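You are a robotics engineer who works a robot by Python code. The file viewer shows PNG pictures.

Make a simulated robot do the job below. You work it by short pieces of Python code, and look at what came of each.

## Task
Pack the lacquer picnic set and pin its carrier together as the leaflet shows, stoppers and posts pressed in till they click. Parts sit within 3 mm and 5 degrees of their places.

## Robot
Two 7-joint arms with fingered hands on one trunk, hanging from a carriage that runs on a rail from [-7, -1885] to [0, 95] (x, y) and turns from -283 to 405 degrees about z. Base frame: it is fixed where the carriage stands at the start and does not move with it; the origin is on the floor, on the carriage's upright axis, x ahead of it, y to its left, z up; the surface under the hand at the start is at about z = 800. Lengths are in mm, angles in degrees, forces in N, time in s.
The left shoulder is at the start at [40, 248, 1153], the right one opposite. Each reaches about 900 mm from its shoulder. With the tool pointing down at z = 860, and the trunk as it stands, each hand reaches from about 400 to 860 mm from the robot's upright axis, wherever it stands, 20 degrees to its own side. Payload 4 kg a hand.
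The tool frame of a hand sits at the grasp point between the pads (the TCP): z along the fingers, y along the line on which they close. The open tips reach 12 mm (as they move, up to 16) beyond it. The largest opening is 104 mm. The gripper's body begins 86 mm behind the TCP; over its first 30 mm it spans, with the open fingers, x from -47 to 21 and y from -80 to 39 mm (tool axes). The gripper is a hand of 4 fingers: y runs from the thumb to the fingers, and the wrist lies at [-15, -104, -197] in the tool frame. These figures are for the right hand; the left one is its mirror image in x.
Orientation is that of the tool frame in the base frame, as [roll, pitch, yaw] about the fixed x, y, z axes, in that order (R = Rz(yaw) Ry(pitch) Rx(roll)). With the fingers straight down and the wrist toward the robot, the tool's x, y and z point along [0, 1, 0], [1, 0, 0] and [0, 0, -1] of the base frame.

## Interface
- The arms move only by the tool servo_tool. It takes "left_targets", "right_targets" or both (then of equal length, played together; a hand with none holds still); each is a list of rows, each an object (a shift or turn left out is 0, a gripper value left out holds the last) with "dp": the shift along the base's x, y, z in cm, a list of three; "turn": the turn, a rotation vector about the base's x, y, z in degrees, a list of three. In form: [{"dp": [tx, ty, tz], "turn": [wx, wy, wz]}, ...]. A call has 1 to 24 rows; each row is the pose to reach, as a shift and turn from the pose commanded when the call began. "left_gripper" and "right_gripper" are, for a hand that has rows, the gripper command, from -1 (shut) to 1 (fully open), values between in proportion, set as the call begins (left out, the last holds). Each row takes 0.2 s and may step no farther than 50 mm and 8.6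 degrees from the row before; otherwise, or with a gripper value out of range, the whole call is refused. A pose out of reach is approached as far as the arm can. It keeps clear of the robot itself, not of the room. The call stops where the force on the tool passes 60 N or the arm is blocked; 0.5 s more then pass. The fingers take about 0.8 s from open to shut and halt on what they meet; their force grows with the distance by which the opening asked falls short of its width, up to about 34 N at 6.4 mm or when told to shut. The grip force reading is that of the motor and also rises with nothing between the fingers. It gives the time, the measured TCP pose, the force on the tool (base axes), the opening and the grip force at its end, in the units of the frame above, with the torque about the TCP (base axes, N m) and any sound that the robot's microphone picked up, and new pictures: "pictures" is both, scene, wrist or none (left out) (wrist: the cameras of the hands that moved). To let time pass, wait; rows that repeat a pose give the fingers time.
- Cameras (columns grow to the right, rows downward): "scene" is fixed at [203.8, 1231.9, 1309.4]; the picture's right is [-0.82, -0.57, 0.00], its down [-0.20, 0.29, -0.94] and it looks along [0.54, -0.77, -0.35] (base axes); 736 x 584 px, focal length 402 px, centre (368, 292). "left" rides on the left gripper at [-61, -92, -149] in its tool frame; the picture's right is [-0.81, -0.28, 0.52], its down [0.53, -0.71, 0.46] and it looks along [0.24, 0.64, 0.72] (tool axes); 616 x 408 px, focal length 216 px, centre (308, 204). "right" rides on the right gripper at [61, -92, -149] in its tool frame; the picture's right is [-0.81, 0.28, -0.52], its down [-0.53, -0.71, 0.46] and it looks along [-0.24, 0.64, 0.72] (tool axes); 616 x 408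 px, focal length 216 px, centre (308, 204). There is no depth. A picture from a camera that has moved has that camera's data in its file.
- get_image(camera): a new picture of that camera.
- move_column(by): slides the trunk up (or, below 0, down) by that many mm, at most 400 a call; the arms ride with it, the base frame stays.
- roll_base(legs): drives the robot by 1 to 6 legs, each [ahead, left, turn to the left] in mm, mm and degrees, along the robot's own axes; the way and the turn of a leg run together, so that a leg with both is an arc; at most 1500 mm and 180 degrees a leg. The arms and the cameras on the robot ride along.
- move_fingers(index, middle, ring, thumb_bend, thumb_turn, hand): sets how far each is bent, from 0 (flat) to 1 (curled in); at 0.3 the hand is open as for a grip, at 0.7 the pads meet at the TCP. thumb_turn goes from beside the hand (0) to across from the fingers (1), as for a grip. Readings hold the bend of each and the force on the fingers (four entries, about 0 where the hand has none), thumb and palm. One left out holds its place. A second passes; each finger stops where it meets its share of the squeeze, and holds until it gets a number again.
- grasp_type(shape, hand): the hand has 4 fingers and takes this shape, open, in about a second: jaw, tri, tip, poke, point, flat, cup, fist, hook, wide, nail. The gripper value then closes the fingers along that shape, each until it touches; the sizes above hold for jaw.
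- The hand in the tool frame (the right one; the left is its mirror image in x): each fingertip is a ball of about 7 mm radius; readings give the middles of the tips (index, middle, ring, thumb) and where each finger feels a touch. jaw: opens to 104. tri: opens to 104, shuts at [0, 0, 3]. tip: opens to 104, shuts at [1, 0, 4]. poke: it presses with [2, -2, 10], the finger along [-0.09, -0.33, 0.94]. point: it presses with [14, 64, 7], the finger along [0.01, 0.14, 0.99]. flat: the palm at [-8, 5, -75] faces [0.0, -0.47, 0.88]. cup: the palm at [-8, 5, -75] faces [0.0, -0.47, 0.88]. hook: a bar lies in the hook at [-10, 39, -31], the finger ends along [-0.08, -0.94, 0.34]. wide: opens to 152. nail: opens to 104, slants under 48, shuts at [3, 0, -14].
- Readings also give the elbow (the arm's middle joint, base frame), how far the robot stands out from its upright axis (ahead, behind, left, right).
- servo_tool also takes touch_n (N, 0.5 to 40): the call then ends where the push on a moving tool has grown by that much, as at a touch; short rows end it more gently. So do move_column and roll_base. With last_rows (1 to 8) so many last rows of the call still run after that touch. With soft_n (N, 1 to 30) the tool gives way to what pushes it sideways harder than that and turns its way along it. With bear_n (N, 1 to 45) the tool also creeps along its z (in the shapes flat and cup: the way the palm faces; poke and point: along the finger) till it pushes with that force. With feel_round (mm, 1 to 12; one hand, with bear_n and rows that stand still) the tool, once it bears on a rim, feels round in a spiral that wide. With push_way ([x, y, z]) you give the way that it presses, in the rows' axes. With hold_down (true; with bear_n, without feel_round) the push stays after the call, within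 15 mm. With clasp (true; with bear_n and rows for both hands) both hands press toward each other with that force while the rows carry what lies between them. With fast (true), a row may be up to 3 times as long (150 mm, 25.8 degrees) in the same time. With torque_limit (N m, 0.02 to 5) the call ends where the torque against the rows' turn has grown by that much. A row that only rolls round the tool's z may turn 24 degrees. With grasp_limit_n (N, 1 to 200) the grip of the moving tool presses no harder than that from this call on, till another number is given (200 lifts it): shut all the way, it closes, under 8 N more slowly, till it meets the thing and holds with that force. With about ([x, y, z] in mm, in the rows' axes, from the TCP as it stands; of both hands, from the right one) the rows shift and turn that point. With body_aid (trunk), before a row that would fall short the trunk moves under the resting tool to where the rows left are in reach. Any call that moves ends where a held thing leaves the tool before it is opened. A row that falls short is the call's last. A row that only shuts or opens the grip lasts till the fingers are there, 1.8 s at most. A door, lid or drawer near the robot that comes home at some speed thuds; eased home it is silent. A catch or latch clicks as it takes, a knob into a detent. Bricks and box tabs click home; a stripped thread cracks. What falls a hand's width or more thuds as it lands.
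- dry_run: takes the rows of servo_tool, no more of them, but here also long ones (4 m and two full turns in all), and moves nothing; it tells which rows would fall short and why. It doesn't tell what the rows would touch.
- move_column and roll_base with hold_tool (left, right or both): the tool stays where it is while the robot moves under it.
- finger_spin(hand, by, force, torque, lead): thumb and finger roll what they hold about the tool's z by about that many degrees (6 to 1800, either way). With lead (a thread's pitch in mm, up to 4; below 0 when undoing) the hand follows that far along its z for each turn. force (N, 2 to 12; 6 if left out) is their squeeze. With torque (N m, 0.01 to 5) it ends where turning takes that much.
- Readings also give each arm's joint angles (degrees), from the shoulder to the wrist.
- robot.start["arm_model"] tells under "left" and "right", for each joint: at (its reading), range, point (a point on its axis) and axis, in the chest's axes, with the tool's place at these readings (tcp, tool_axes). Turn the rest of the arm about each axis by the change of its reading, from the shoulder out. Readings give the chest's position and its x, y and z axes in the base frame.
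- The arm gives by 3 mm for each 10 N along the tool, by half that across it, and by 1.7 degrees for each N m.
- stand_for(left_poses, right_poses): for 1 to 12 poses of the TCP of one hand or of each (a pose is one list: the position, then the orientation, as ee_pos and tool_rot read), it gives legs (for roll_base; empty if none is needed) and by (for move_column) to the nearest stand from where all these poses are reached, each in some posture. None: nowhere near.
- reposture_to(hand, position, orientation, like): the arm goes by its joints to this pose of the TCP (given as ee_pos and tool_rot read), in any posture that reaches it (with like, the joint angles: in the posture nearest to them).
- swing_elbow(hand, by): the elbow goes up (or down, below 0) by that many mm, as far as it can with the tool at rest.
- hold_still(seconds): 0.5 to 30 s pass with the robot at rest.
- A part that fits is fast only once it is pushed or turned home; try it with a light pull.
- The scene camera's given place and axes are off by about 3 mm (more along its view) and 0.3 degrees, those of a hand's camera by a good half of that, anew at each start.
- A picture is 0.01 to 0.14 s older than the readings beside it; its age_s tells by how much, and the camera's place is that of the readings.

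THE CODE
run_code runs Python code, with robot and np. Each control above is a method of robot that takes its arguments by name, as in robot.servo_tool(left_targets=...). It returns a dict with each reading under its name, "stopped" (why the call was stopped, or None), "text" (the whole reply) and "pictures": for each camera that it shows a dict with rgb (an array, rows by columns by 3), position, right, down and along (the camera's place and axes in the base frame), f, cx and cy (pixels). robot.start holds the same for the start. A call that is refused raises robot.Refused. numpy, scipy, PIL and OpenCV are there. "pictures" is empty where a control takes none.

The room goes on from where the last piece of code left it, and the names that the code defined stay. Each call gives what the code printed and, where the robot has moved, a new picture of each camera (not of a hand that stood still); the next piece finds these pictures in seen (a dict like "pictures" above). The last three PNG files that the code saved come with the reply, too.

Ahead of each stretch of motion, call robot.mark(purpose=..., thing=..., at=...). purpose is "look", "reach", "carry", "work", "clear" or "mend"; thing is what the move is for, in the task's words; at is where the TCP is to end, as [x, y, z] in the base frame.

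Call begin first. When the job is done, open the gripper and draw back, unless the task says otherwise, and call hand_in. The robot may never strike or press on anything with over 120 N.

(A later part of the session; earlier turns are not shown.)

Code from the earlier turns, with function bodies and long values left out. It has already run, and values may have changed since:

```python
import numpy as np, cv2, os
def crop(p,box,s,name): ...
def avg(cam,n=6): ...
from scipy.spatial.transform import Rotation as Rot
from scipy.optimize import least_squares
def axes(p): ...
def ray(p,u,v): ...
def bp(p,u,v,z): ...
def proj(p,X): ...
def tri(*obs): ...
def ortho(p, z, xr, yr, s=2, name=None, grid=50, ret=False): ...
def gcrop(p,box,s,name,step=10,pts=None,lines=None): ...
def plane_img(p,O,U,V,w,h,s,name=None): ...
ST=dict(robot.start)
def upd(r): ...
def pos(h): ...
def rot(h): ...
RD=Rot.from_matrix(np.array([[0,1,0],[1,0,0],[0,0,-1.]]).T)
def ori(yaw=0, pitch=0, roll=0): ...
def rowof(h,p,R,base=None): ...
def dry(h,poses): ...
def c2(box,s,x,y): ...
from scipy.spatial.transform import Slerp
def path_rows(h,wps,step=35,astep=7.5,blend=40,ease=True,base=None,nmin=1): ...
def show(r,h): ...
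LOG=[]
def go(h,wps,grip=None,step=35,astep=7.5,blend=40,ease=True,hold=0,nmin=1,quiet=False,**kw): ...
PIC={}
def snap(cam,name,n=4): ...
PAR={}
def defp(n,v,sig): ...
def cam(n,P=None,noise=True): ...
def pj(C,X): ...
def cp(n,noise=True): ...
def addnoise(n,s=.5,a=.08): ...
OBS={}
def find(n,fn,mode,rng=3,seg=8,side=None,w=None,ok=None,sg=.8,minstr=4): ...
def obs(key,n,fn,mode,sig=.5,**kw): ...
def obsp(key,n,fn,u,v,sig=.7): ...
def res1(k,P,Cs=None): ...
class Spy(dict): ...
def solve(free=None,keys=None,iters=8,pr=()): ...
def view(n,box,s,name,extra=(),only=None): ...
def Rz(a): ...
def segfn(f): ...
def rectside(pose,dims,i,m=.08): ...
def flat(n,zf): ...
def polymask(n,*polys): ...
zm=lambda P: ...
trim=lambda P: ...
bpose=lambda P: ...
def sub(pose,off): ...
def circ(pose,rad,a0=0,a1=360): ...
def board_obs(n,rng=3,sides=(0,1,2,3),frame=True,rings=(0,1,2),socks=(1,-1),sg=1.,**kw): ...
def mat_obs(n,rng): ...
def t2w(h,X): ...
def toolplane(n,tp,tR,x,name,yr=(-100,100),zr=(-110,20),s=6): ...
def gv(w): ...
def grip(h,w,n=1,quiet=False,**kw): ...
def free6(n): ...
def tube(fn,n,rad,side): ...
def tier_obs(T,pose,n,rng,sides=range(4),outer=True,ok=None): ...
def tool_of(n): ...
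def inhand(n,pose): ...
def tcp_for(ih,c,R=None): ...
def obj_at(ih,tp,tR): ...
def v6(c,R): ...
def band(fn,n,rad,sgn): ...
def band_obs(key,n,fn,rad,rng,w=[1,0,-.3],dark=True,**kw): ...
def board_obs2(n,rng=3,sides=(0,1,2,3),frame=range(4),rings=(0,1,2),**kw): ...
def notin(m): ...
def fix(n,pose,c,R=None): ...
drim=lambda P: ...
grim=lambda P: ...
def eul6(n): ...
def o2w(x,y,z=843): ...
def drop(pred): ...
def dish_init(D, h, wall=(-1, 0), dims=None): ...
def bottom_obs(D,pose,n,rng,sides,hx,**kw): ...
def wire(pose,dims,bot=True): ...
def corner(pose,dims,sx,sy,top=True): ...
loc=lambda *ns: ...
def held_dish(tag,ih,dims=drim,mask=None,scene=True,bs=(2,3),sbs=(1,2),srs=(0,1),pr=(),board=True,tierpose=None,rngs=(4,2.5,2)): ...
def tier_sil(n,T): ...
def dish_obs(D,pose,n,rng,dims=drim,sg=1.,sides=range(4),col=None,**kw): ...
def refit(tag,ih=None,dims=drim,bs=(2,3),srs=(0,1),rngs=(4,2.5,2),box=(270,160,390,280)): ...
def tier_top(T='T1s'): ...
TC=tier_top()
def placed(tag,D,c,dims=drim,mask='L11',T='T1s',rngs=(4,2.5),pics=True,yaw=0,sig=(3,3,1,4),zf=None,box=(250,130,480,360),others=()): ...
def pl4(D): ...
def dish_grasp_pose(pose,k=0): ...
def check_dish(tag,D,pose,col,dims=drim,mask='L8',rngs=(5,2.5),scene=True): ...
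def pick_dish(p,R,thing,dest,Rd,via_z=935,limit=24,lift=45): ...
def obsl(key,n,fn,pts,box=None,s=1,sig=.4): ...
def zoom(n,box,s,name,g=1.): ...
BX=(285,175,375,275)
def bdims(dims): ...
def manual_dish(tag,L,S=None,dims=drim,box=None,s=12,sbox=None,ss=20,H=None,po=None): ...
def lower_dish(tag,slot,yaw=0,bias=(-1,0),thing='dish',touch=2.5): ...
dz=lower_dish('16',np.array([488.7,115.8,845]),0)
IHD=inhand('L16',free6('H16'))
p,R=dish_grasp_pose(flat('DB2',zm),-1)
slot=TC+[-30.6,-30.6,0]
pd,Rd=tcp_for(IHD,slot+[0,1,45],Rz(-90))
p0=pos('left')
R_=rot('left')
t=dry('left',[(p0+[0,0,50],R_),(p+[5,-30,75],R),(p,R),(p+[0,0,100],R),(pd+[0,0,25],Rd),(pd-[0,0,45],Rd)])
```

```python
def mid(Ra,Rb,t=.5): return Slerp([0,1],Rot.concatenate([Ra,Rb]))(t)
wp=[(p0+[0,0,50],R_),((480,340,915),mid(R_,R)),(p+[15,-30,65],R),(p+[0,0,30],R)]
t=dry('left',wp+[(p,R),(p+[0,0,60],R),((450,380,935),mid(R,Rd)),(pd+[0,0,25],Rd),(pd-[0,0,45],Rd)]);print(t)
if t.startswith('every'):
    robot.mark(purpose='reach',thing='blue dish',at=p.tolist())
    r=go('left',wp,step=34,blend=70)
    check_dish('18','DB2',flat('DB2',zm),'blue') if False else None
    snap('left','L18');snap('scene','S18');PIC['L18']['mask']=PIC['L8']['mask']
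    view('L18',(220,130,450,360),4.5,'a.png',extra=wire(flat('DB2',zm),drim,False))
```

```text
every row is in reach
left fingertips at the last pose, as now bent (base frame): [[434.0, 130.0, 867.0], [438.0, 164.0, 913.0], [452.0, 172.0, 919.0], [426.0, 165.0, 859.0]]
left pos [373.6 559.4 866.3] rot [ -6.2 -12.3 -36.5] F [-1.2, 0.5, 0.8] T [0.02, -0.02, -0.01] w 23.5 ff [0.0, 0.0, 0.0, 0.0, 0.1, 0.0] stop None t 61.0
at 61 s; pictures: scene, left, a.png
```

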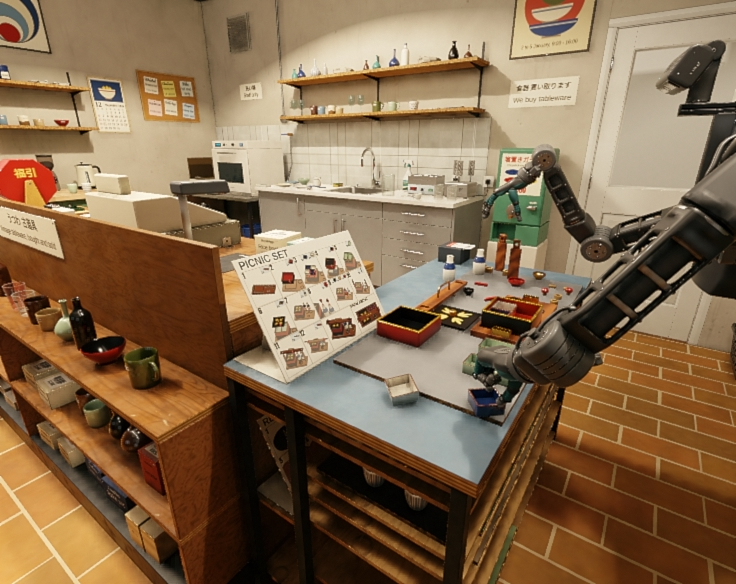

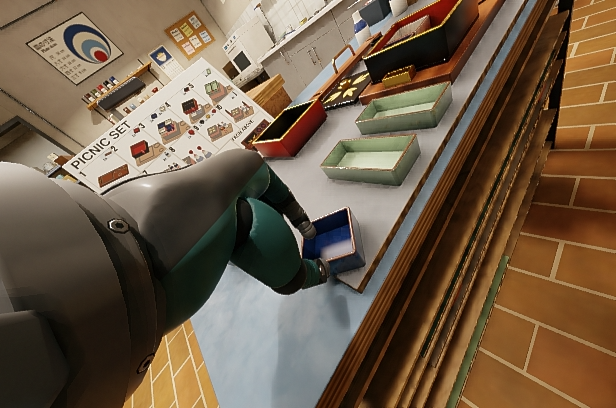

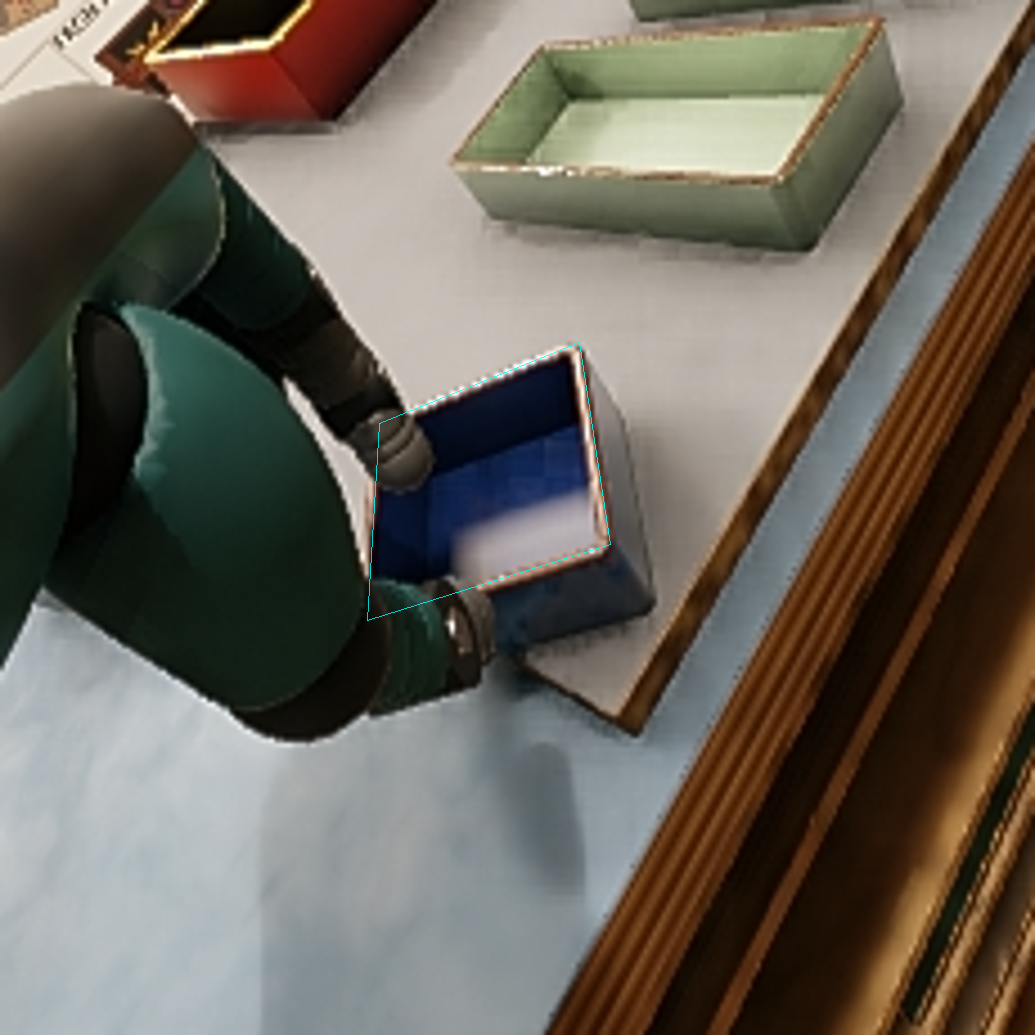

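```python
DCOL='blue'
r=go('left',[(p,R)],step=14,quiet=True)
r=grip('left',0,1,grasp_limit_n=24)
robot.mark(purpose='carry',thing='blue dish',at=(pd-[0,0,45]).tolist())
r=go('left',[(p+[0,0,60],R),((445,390,935),mid(R,Rd)),(pd+[0,0,24],Rd),(pd,Rd)],step=28,blend=50); print(r['left_fingertips'])
n,po=held_dish('19',IHD,mask='L11',rngs=(4,2.5,2),srs=(0,1,2,3),board=False)
zoom('L19',BX,12,'c.png',.8)
```

```text
left pos [374.9 561.6 834.5] rot [ -5.5 -12.1 -36.7] F [-0.2, -0.4, 0.2] T [-0.02, 0.03, -0.02] w 2.1 ff [6.6, 0.0, 0.1, 0.0, 6.6, 0.0] stop None t 63.7
   > left_mean force: [-0.1, -0.34, 0.08]
   > left_touch: [[-0.1, 1.4, 3.2], -, -, [-1.3, -0.5, 2.7]]
   > right_mean force: [-0.06, 0.06, 0.0]
   tips [[-1.9, 6.9, 4.0], [8.5, -3.1, -48.4], [25.1, -6.5, -55.8], [-0.4, -7.0, 3.0]] gf 24.3
left pos [429.2 148.5 909.6] rot [-10.3 -10.  -77.5] F [-0.5, 0.3, -0.7] T [0.04, -0.03, 0.01] w 0.8 ff [22.8, 0.0, 0.0, 0.0, 22.8, 0.0] stop None t 68.2
   > left_touch: [[-0.5, 1.9, 2.5], -, -, [-1.2, -1.0, 2.5]]
[[-1.2, 6.2, 3.5], [9.5, -1.6, -58.9], [25.7, -4.5, -65.5], [-0.7, -4.5, 1.9]]
bad [('H19r3', 'L19', 1.49, 2.09), ('H19b3', 'L19', -1.41, 1.75), ('H19r1', 'S19', -2.36, 2.36), ('H19r2', 'S19', -0.69, 1.6), ('H19r3', 'S19', -1.63, 1.63), ('T1sout1', 'L19', 0.71, 1.82)]
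bad [('H19r3', 'L19', 0.6, 1.01), ('H19b3', 'L19', -1.83, 1.92), ('H19r3', 'S19', -1.03, 1.03)]
H19 [425.53 119.13 892.49   1.7    0.52 -81.96] +- [0.65 1.02 0.8  0.95 0.83 0.83]
n_L19 [-0.55 -2.32  0.16 -0.01  0.03 -0.02] +- [0.18 0.13 0.32 0.08 0.08 0.07]
bad [('H19r3', 'L19', 0.19, 1.0), ('H19b3', 'L19', -1.05, 1.58), ('H19r3', 'S19', -1.09, 1.09)]
at 68 s; pictures: scene, left, a.png, b.png, c.png
```

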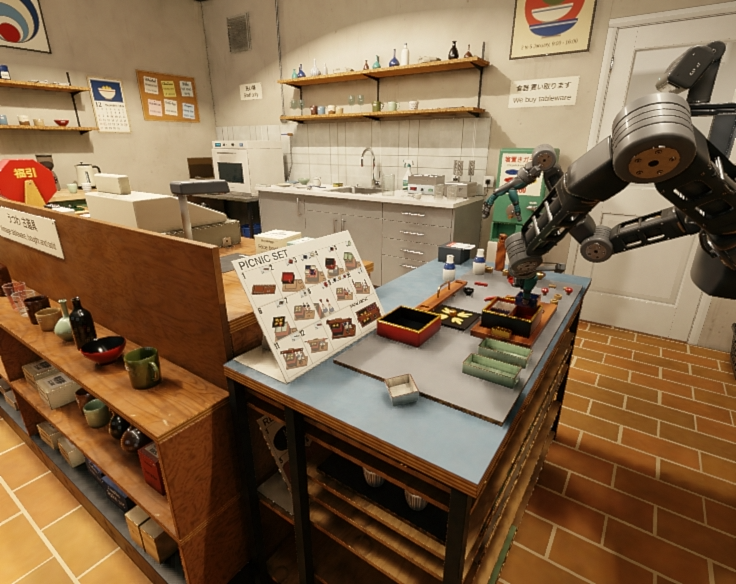

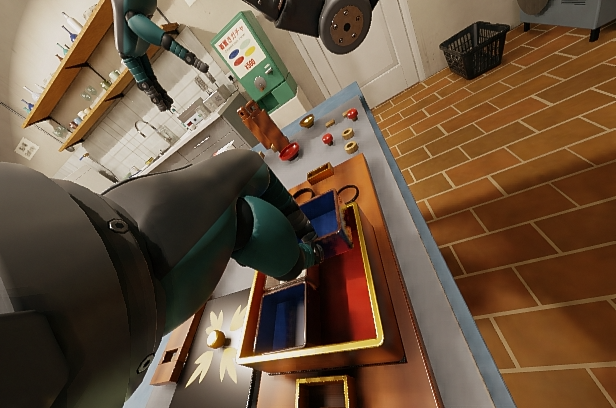

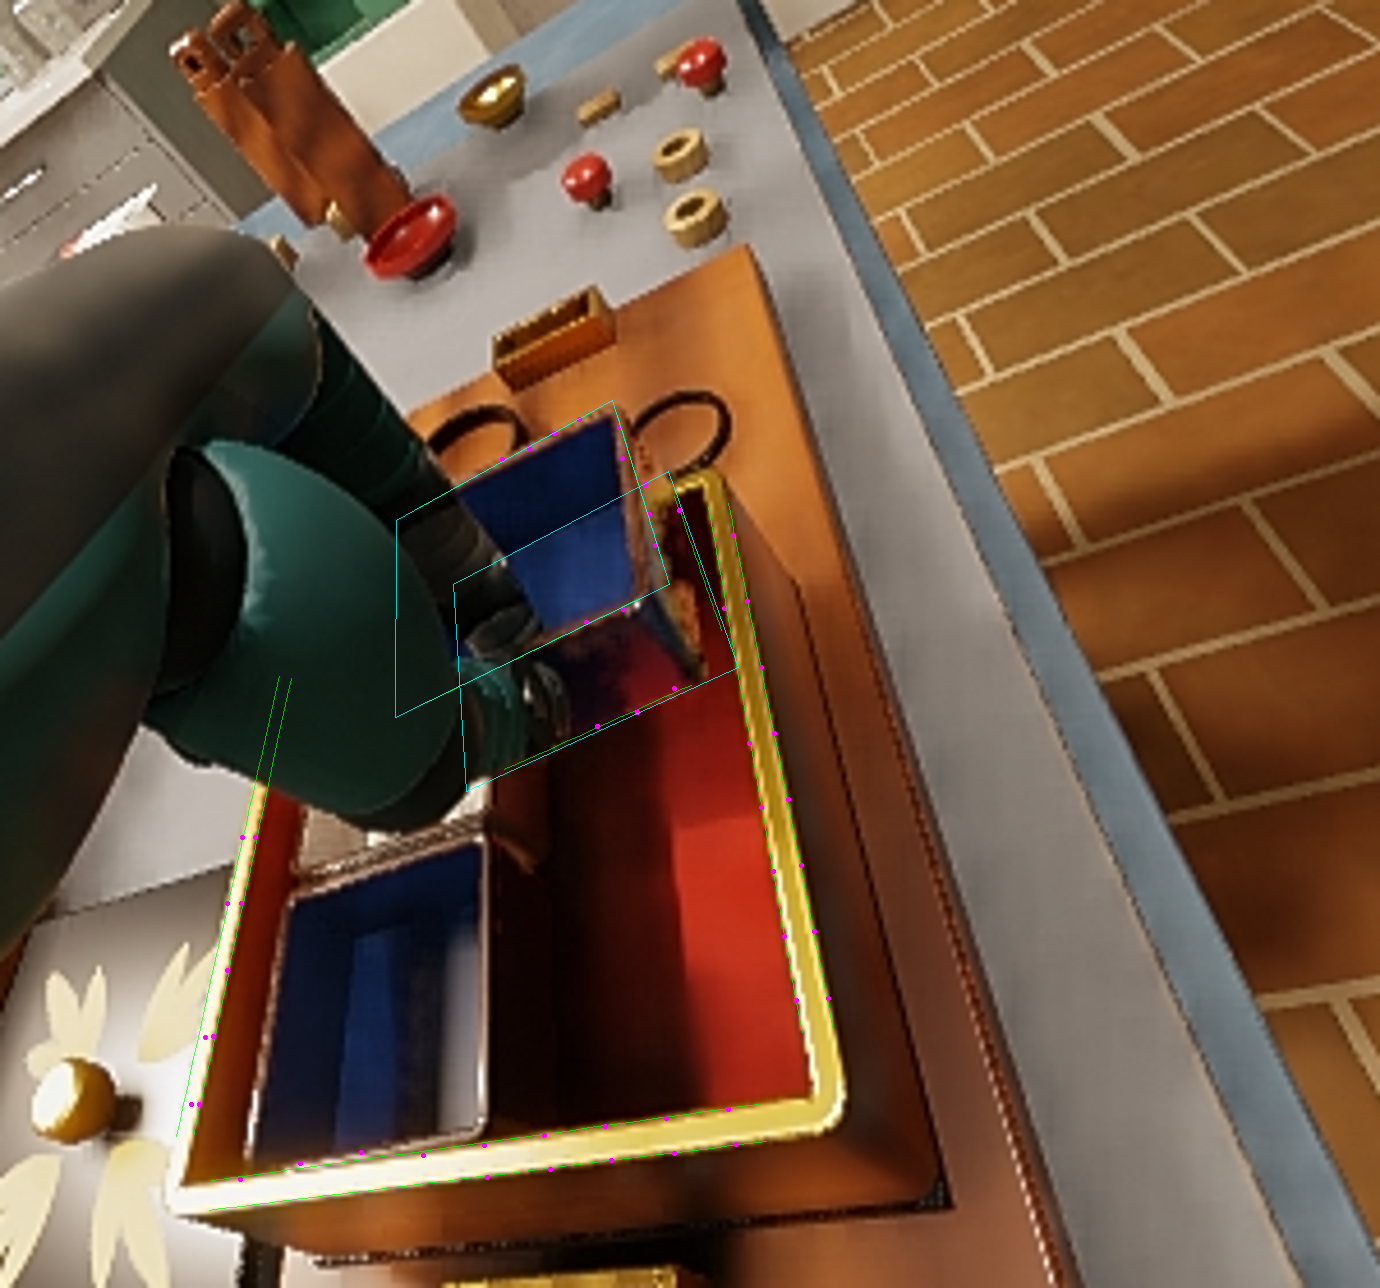

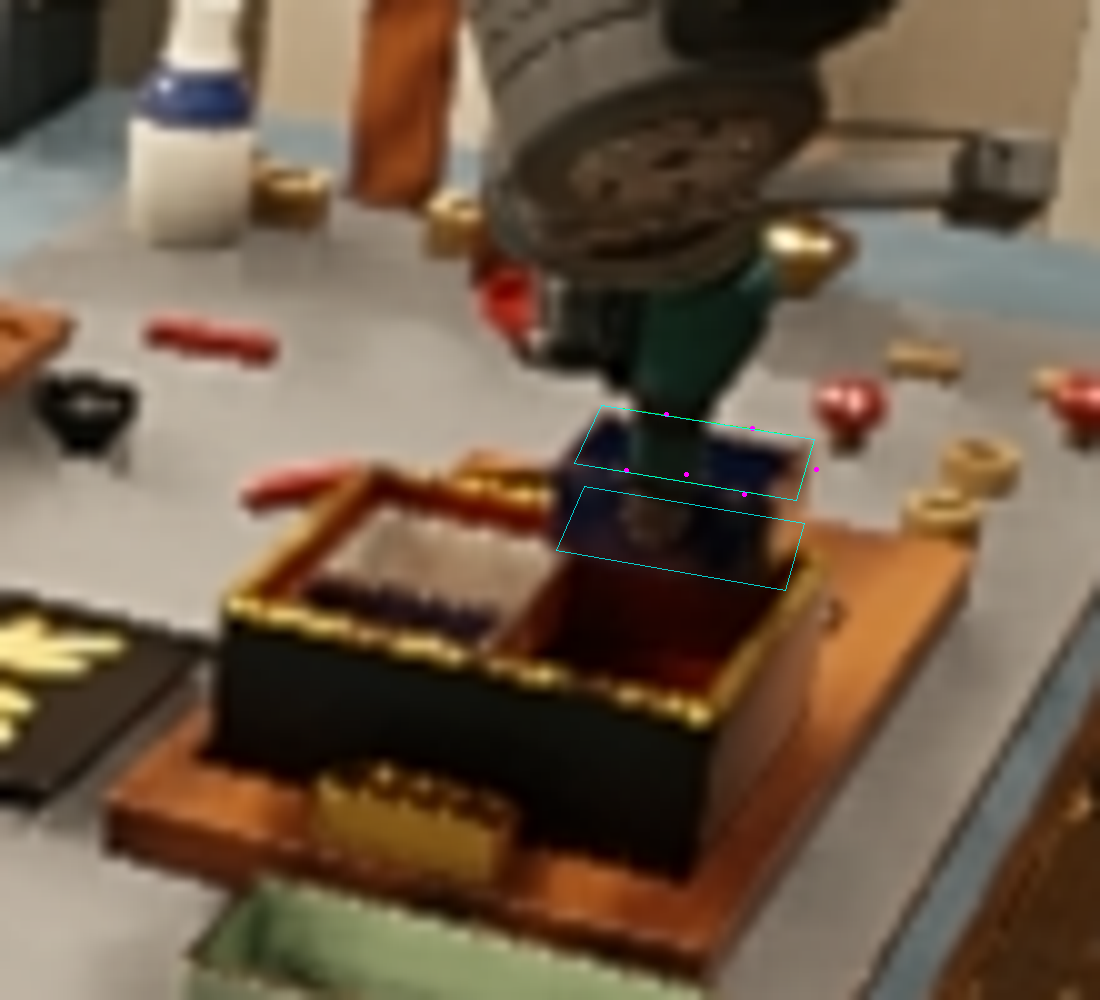

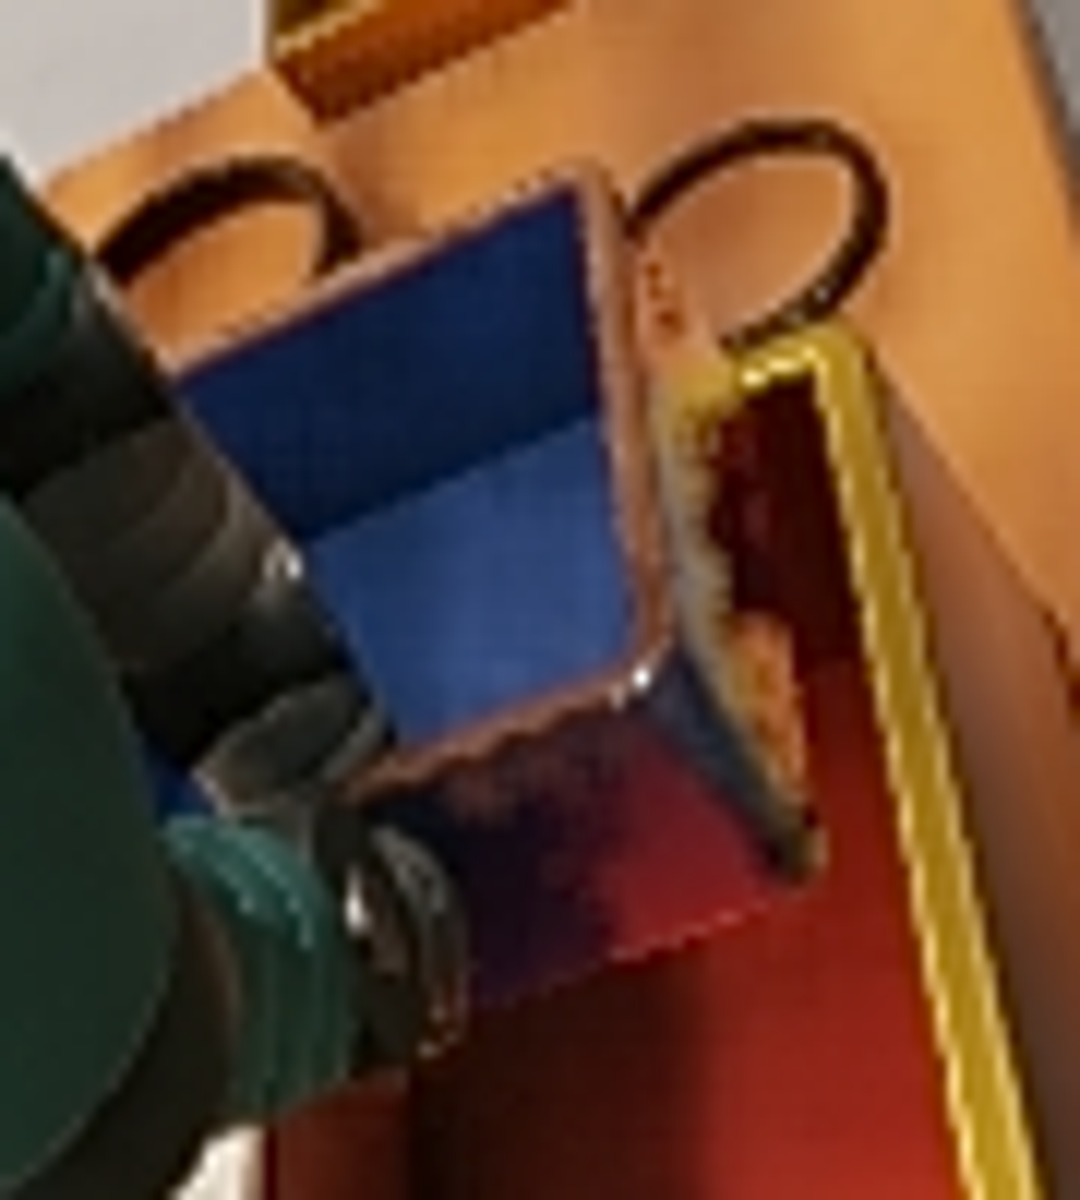

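```python
manual_dish('19',dict(r0=[(200,352),(380,262),(560,172)],r3=[(603,240),(628,440),(652,610)],r2=[(400,768),(590,690)],b3=[(792,640),(812,800)],b2=[(490,1000),(640,950),(760,905)]))
for D in('G1','G2'): dish_obs(D,flat(D,zm),'L18',2.5,dims=grim,sg=.9,col='red')
dish_obs('DB2',flat('DB2',zm),'L18',2.5,sg=1.1,col='blue')
for T,ps in(('T2',flat('T2',zm)),('T1s',free6('T1s'))):
    for i in range(4): obs(f'{T}rim{i}','L18',rectside(ps,trim,i),'ridge',rng=2.5,sg=1,w=[.5,.8,-.6],minstr=4)
tier_obs('T2',flat('T2',zm),'L15',3)
for D in('G1','G2'): dish_obs(D,flat(D,zm),'L15',4,dims=grim,sg=2.2,col='red')
obs('matnear','L19',segfn(lambda P:((P['mat'][0],-300,zm(P)),(P['mat'][0],200,zm(P)))),'dn',side=(-1,0,0),w=[1,0,0],rng=3,seg=15)
board_obs2('L19',3,sides=(3,),frame=(),rings=(2,),ok=lambda uv,X:(uv[:,1]<198)&(uv[:,0]>338)|(uv[:,1]<168))
dish_obs('P1',pl4('P1'),'L19',4,sg=1.2,col='blue',sides=(2,3))
drop(lambda k:k in[('G1r1','L8'),('G1r3','L8'),('DB1bb2','L8'),('T1sout1','L12'),('P1r2','L14')])
solve(pr=['H19','T1s','P1','B','zmat','c_left','c_scene','n_L18','n_L19','n_L16'])
print(tier_top())
view('L19',BX,12,'a.png',extra=wire(free6('H19'),drim));view('L19',(200,100,500,400),4,'b.png');view('L18',(220,0,500,300),4.4,'c.png');
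```

```text
H19 [427.95 117.35 891.09   2.09   2.07 -87.88] +- [0.48 0.93 0.9  0.69 0.53 0.6 ]
n_L19 [-0.51 -2.33  0.09 -0.01  0.02 -0.02] +- [0.18 0.14 0.32 0.08 0.08 0.07]
bad []
H19 [429.45 116.64 889.73   1.8    1.87 -87.96] +- [0.62 1.17 1.22 0.71 0.57 0.6 ]
T1s [459.46 147.74 833.22   0.06  -0.2   -0.12] +- [0.34 0.36 0.75 0.13 0.11 0.07]
P1 [490.55 177.91 844.24   1.81] +- [0.45 0.39 0.71 0.56]
B [459.39  82.62  -0.04 832.98] +- [0.39 0.38 0.06 0.79]
zmat [813.35] +- [0.71]
c_left [ 0.23 -1.55  0.17  0.01 -0.19 -0.    0.    0.  ] +- [0.48 0.51 0.54 0.04 0.04 0.04 0.   0.  ]
c_scene [ 2.92 -0.52 -2.06  0.17  0.18  0.07  0.    0.  ] +- [1.45 1.55 1.68 0.08 0.08 0.06 0.   0.  ]
n_L18 [-0.04 -0.03 -0.59  0.07  0.02  0.01] +- [0.36 0.38 0.35 0.06 0.06 0.06]
n_L19 [-0.19 -0.76 -0.39  0.02  0.01  0.05] +- [0.41 0.42 0.29 0.07 0.07 0.05]
n_L16 [-0.77 -0.21  0.02 -0.06  0.01  0.02] +- [0.22 0.22 0.24 0.06 0.07 0.05]
bad [('Bring0a', 'L5', 0.57, 0.96), ('Bring0a', 'L6', 0.6, 1.0), ('G1r1', 'L11', -0.42, 0.86), ('Bring0a', 'L12', 0.48, 1.06), ('DW1r3', 'L15', 0.49, 1.13), ('Bring1a', 'L16', 0.41, 0.96), ('T1sout0', 'L19', 0.92, 1.36), ('G1r0', 'L15', 0.44, 1.51)]
[459.3 147.7 881.6]
at 68 s; pictures: a.png, b.png, c.png
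```

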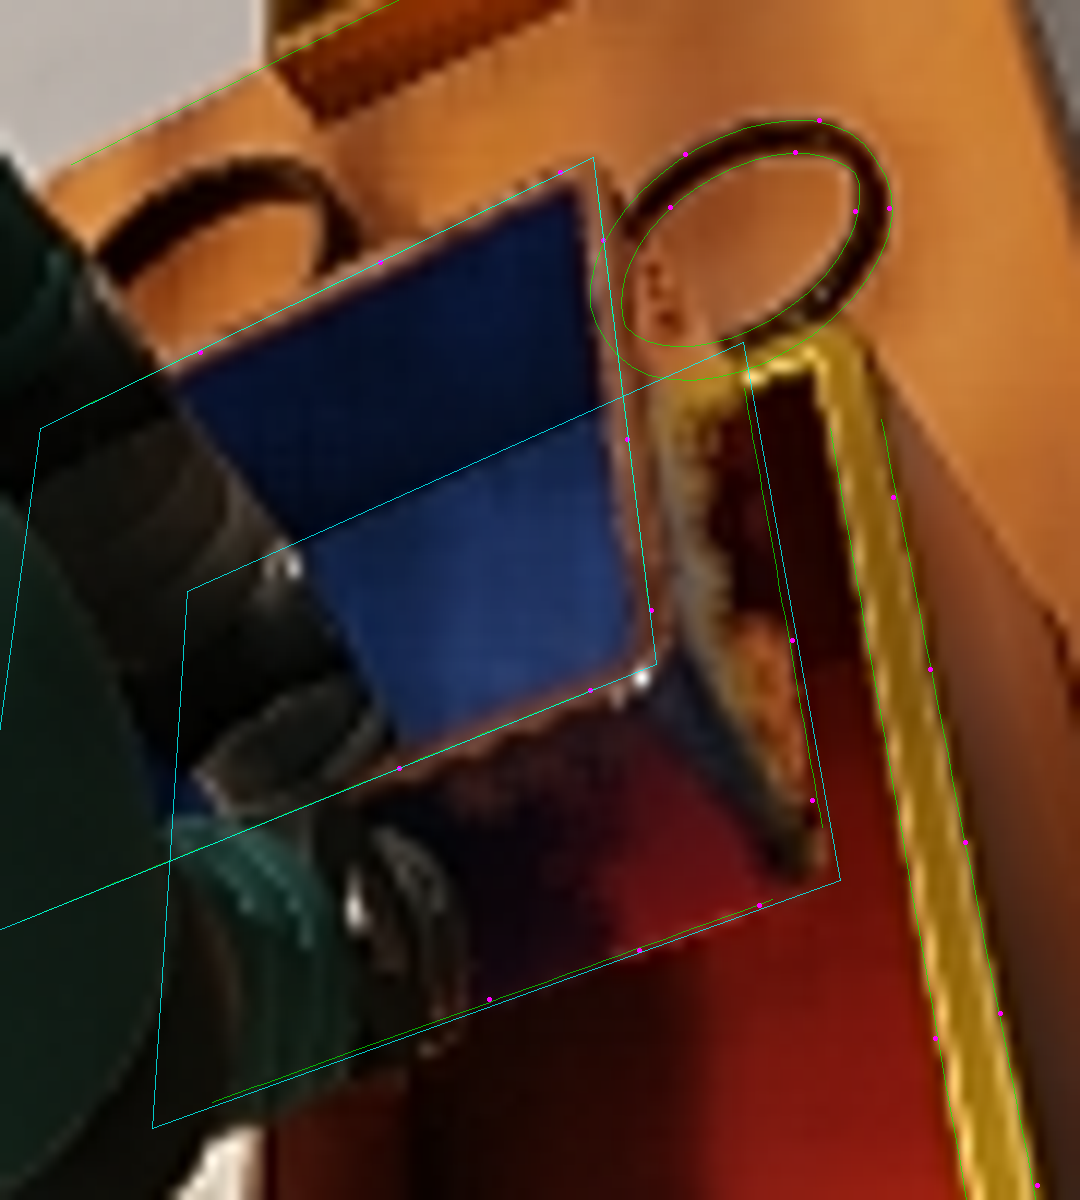

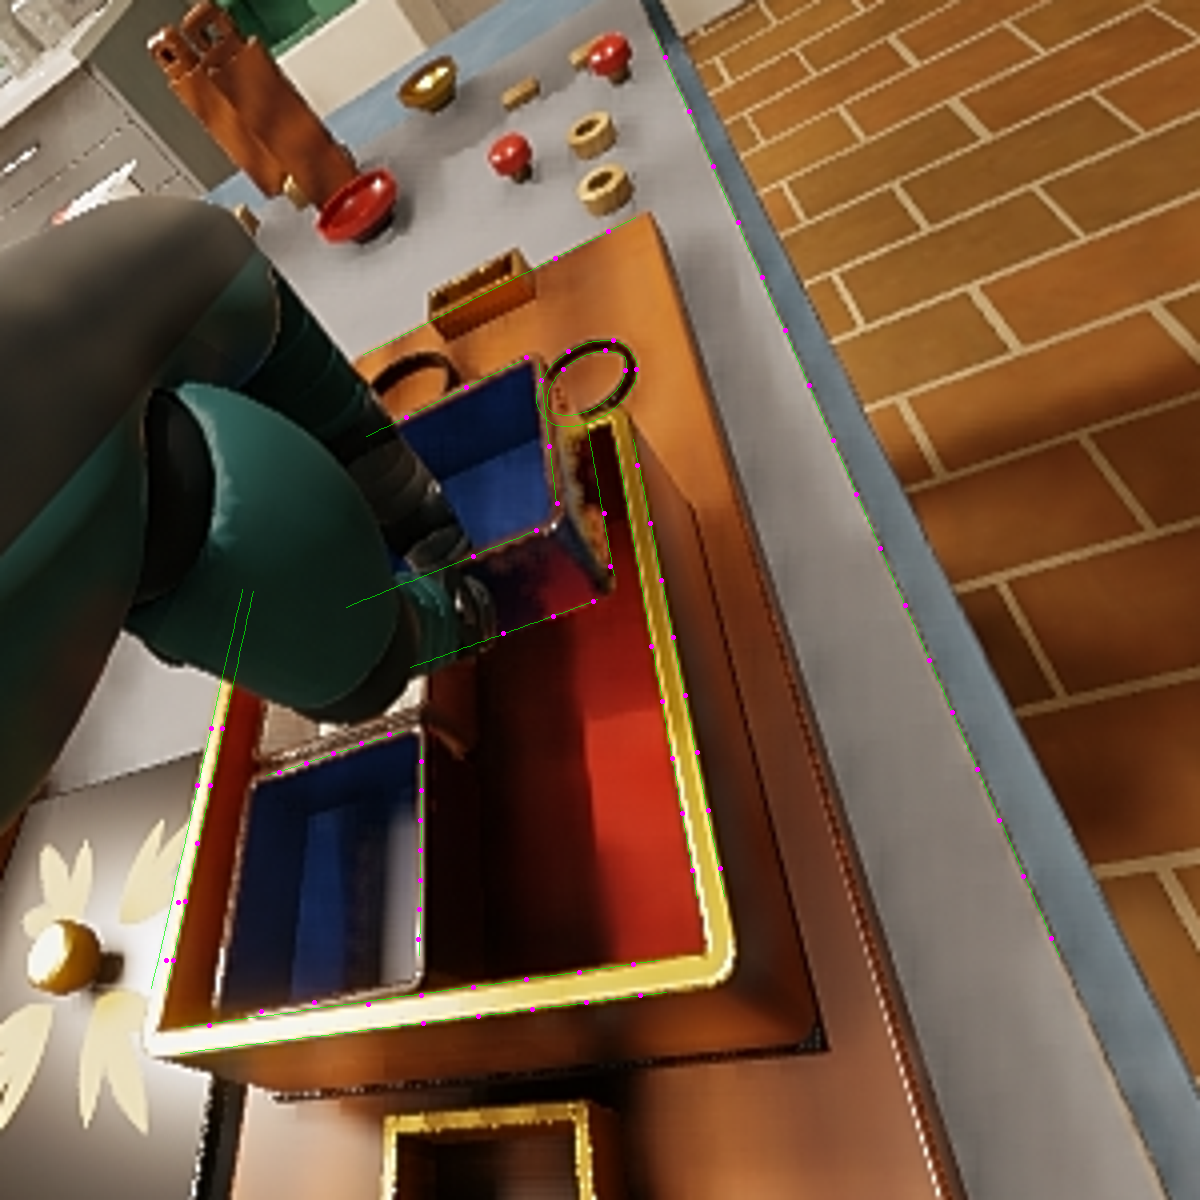

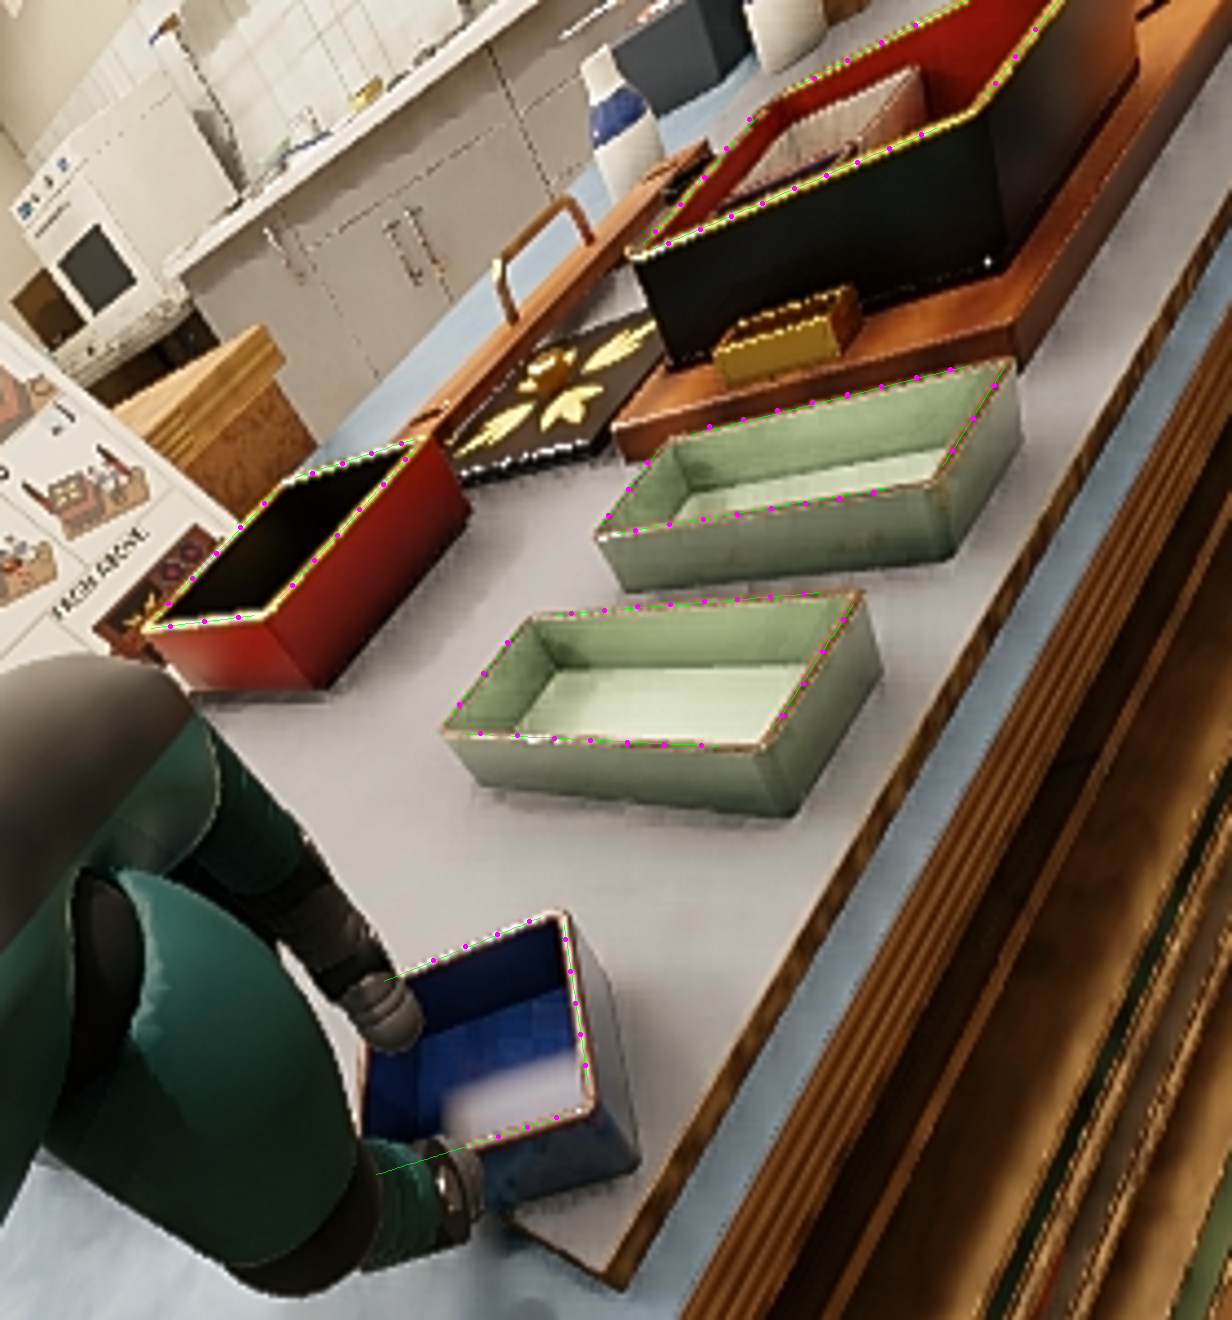

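```python
TC=tier_top(); TC[2]=844
dz=lower_dish('19',TC+[-30.5,-30.8,0],-90,bias=(.5,1.2))
if abs(dz)<3.5:
    robot.mark(purpose='clear',thing='blue dish',at=(pos('left')+[0,0,45]).tolist())
    r=grip('left',22,1,quiet=True)
def look_in(tag,z=869.5,T='T1s',mask='L8'):
    n='L'+tag; snap('left',n);snap('scene','S'+tag); PIC[n]['mask']=PIC[mask]['mask']
    tier_obs(T,free6(T),n,4,outer=False);solve(free=loc(n),keys=[k for k in OBS if k[1]==n],pr=['n_'+n])
    ortho(cp(n),z,(385,535),(72,222),8,'a.png',grid=10)
look_in('20')
```

```text
[429.6 149.5 862.6] [-12.5 -11.5 -79.4]
left pos [429.7 147.4 864.2] rot [-12.7 -11.3 -79.4] F [-0.4, -0.6, -0.3] T [-0.02, 0.02, -0.02] w 0.9 ff [22.9, 0.1, 0.0, 0.0, 22.9, 0.0] stop stopped in row 10 (left hand): the force on the tool changed by as much as was asked; the commanded pose now lies on the row's line, as far along as the tool got t 71.1
   > left_touch: [[-0.8, 2.2, 2.4], -, -, [-1.3, -1.2, 2.6]]
above seat by 1.6198139713853834
n_L20 [-0.1  -0.85  0.35  0.06 -0.03 -0.05] +- [0.19 0.17 0.27 0.08 0.07 0.07]
bad []
at 72 s; pictures: scene, left, a.png
```

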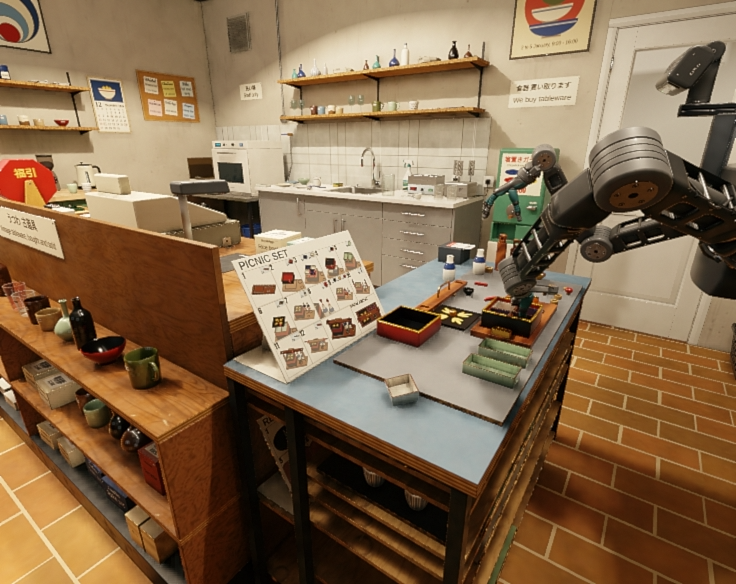

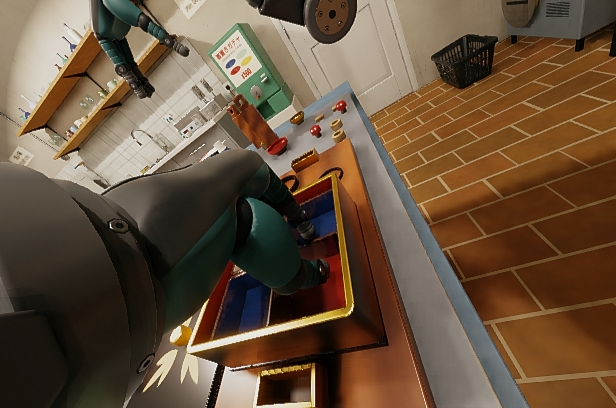

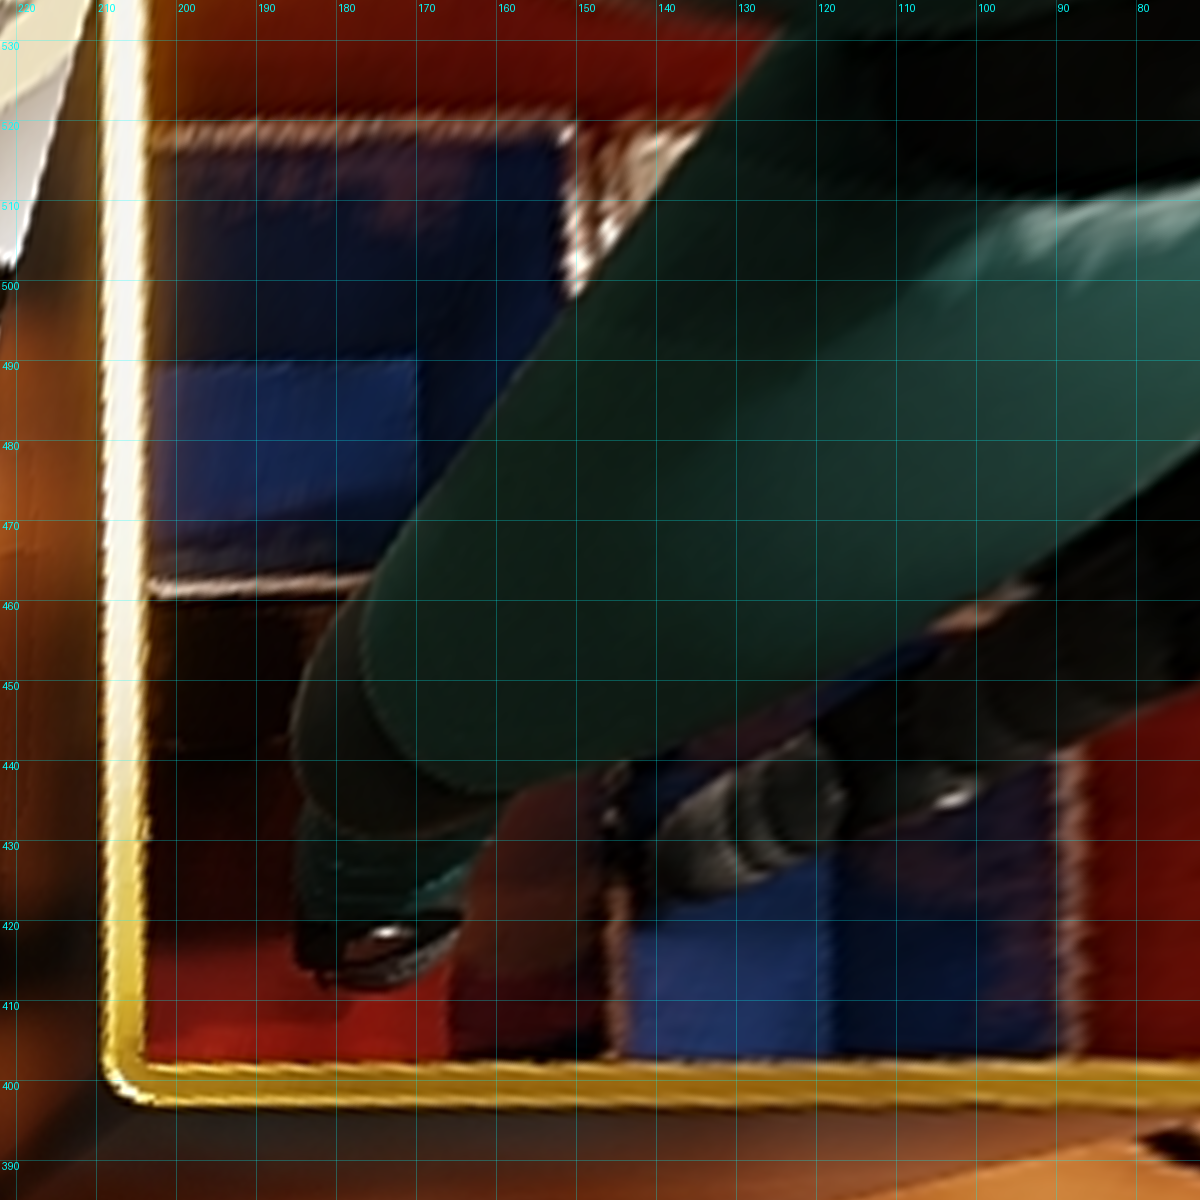

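```python
Rh=Rot.from_euler('z',12,degrees=True)*Rot.from_euler('y',-5,degrees=True)*RD   # hand in the dish's frame
pin_tool=np.array([-.9,1.3,3.]); pin_dish=np.array([28.3,0,PAR['dish'][1]-4.5])
tp_d=pin_dish-Rh.apply(pin_tool)
IH4=(Rh.inv().apply(-tp_d),Rh.inv())
c,R=eul6('DW2')(PAR); p,R=tcp_for(IH4,c,R); print(p,(R*RD.inv()).as_rotvec(degrees=True))
slot=np.array([428.7,178.2,844]); pd,Rd=tcp_for(IH4,slot+[0,0,45]); print(pd)
p0=pos('left');R_=rot('left'); up=eul6('DW2')(PAR)[1][:,2]
wp=[(p0+[0,0,52],R_),((520,400,915),mid(R_,R,.7)),(p+[-5,-20,65],R),(p+up*28,R)]
t=dry('left',wp+[(p,R),(p+[0,0,60],R),((520,380,935),mid(R,Rd)),(pd+[0,0,25],Rd),(pd-[0,0,45],Rd)]);print(t)
if t.startswith('every'):
    robot.mark(purpose='reach',thing='white dish',at=p.tolist())
    r=go('left',wp,step=34,blend=60)
    snap('left','L21');snap('scene','S21');PIC['L21']['mask']=PIC['L8']['mask']
    view('L21',(250,190,400,340),7,'a.png',extra=wire(eul6('DW2'),drim))
```

```text
[577.5 575.  834.8] [-11.9  -6.8 -29.9]
[455.3 178.8 912.8]
left hand would fall short: row 5 (row 5: joint 1 at its end (1 is at the shoulder); short by 26.0 mm and 0.0 degrees; another posture of the arm reaches the last pose; with body_aid the robot looks for a place from which the rows are in reach)
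left fingertips at the last pose, as now bent (base frame): [[473.0, 184.0, 865.0], [446.0, 187.0, 916.0], [439.0, 202.0, 923.0], [437.0, 176.0, 863.0]]
at 72 s; pictures: scene
```

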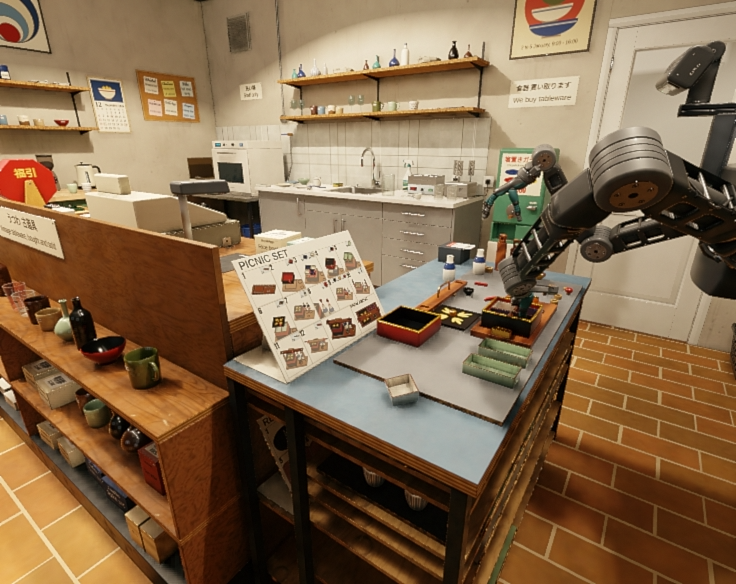

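```python
AM=robot.start['arm_model']
def fk(h,q):
    m=AM[h]; Rm=np.eye(3); t=np.zeros(3); pts=[];axs=[]
    for i in range(7):
        a=np.array(m['axis'][i]);a=a/np.linalg.norm(a); pt=np.array(m['point'][i]); pts.append(Rm@pt+t); axs.append(Rm@a)
        Ri=Rot.from_rotvec(a*np.radians(q[i]-m['at'][i])).as_matrix(); t=t+Rm@(pt-Ri@pt); Rm=Rm@Ri
    return Rm@np.array(m['tcp'])+t,Rm@np.array(m['tool_axes']).T,np.array(pts),np.array(axs)
def chest(): return np.array(ST['chest position'],float)
def ik(h,p,R,q0,ch=None,wq=.02):
    ch=chest() if ch is None else ch; rg=np.array(AM[h]['range']); q0=np.clip(q0,rg[:,0]+.1,rg[:,1]-.1); Rm=R.as_matrix()
    def f(q):
        x,M,_,_=fk(h,q); return np.r_[x+ch-p,Rot.from_matrix(M@Rm.T).as_rotvec()*200,(q-q0)*wq]
    s=least_squares(f,q0,bounds=(rg[:,0],rg[:,1])); return s.x,np.linalg.norm(s.fun[:6]),fk(h,s.x)[2][3]+ch
q=np.array(ST['left_joint angles']); print(q,ST['left_elbow'],fk('left',q)[0]+chest(),pos('left'))
for r in LOG[-14:]: print(r['left_ee_pos'],r['left_joint angles'],r['left_elbow'])
for P_,R2 in wp+[(p,R)]:
    q,e,el=ik('left',np.array(P_),R2,q); print(q,round(e,2),el)
print(ik('left',p,R,np.array([30,55,-20,80,40,-70,20.])))
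```

```text
[-52.2 133.5  20.6 116.4  16.6  25.   64.6] [240.9, 477.6, 1273.2] [429.3 147.9 865.6] [429.5 147.3 864.4]
[461.0, 178.2, 865.0] [19.9, 43.9, -43.1, 136.3, 1.3, -92.6, 67.9] [147.0, 458.9, 927.9]
[460.9, 178.3, 864.9] [19.9, 43.9, -43.2, 136.3, 1.3, -92.6, 68.0] [147.0, 458.9, 927.9]
[532.6, 449.7, 862.2] [1.2, 68.2, -10.5, 117.8, 22.1, -66.1, 67.7] [73.4, 547.3, 1031.9]
[533.0, 450.8, 833.6] [0.5, 65.7, -12.4, 115.4, 19.1, -63.9, 67.9] [71.5, 541.2, 1013.1]
[533.8, 450.1, 833.9] [0.5, 65.7, -12.5, 115.4, 19.0, -63.9, 67.9] [71.5, 541.2, 1013.1]
[457.6, 117.8, 909.9] [31.2, 33.1, -50.7, 135.5, -0.3, -105.3, 67.6] [202.1, 402.0, 919.2]
[460.3, 118.2, 863.8] [28.1, 35.0, -53.6, 132.1, -2.7, -99.1, 69.6] [186.1, 417.4, 912.1]
[460.3, 118.2, 863.6] [28.1, 35.1, -53.6, 132.1, -2.8, -99.1, 69.6] [191.5, 414.6, 915.9]
[373.6, 559.4, 866.3] [-7.3, 121.6, -50.7, 97.8, 32.1, 46.4, 52.7] [79.5, 535.2, 1304.3]
[375.1, 561.7, 834.5] [-10.3, 118.0, -48.7, 96.0, 32.2, 44.4, 50.1] [86.7, 544.0, 1279.7]
[374.9, 561.6, 834.5] [-10.3, 118.0, -48.8, 96.1, 32.2, 44.4, 50.1] [86.7, 544.0, 1279.7]
[429.2, 148.5, 909.6] [-40.7, 136.6, 16.1, 120.7, 17.2, 24.5, 71.4] [218.2, 464.9, 1319.0]
[429.7, 147.4, 864.2] [-52.2, 133.6, 20.6, 116.4, 16.6, 25.0, 64.6] [242.2, 476.7, 1271.5]
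[429.5, 147.3, 864.4] [-52.2, 133.5, 20.6, 116.4, 16.6, 25.0, 64.6] [240.9, 477.6, 1273.2]
[-41.9 135.2  16.9 119.   16.9  28.1  70.1] 0.0 [ 219.1  469.8 1310.6]
[-33.1 127.4  -6.2  95.2  20.   38.9  81.8] 0.0 [ 170.9  507.6 1300.1]
[-53.3 126.7  -0.8  62.5  25.   52.   89.6] 0.02 [ 212.7  508.1 1245. ]
[-66.  129.1   0.2  52.   34.9  57.1  84.5] 1.67 [ 238.5  499.7 1209.1]
[-66.  128.7   0.   56.4  36.9  52.2  80.6] 9.85 [ 236.9  501.1 1208.4]
(array([ 35.1,  47.2,   4.1,  49.9,  78.8, -80.5, -58.9]), np.float64(0.023837399527374927), array([190.2, 487.2, 992.5]))
at 72 s; pictures: none, as the robot has not moved
```

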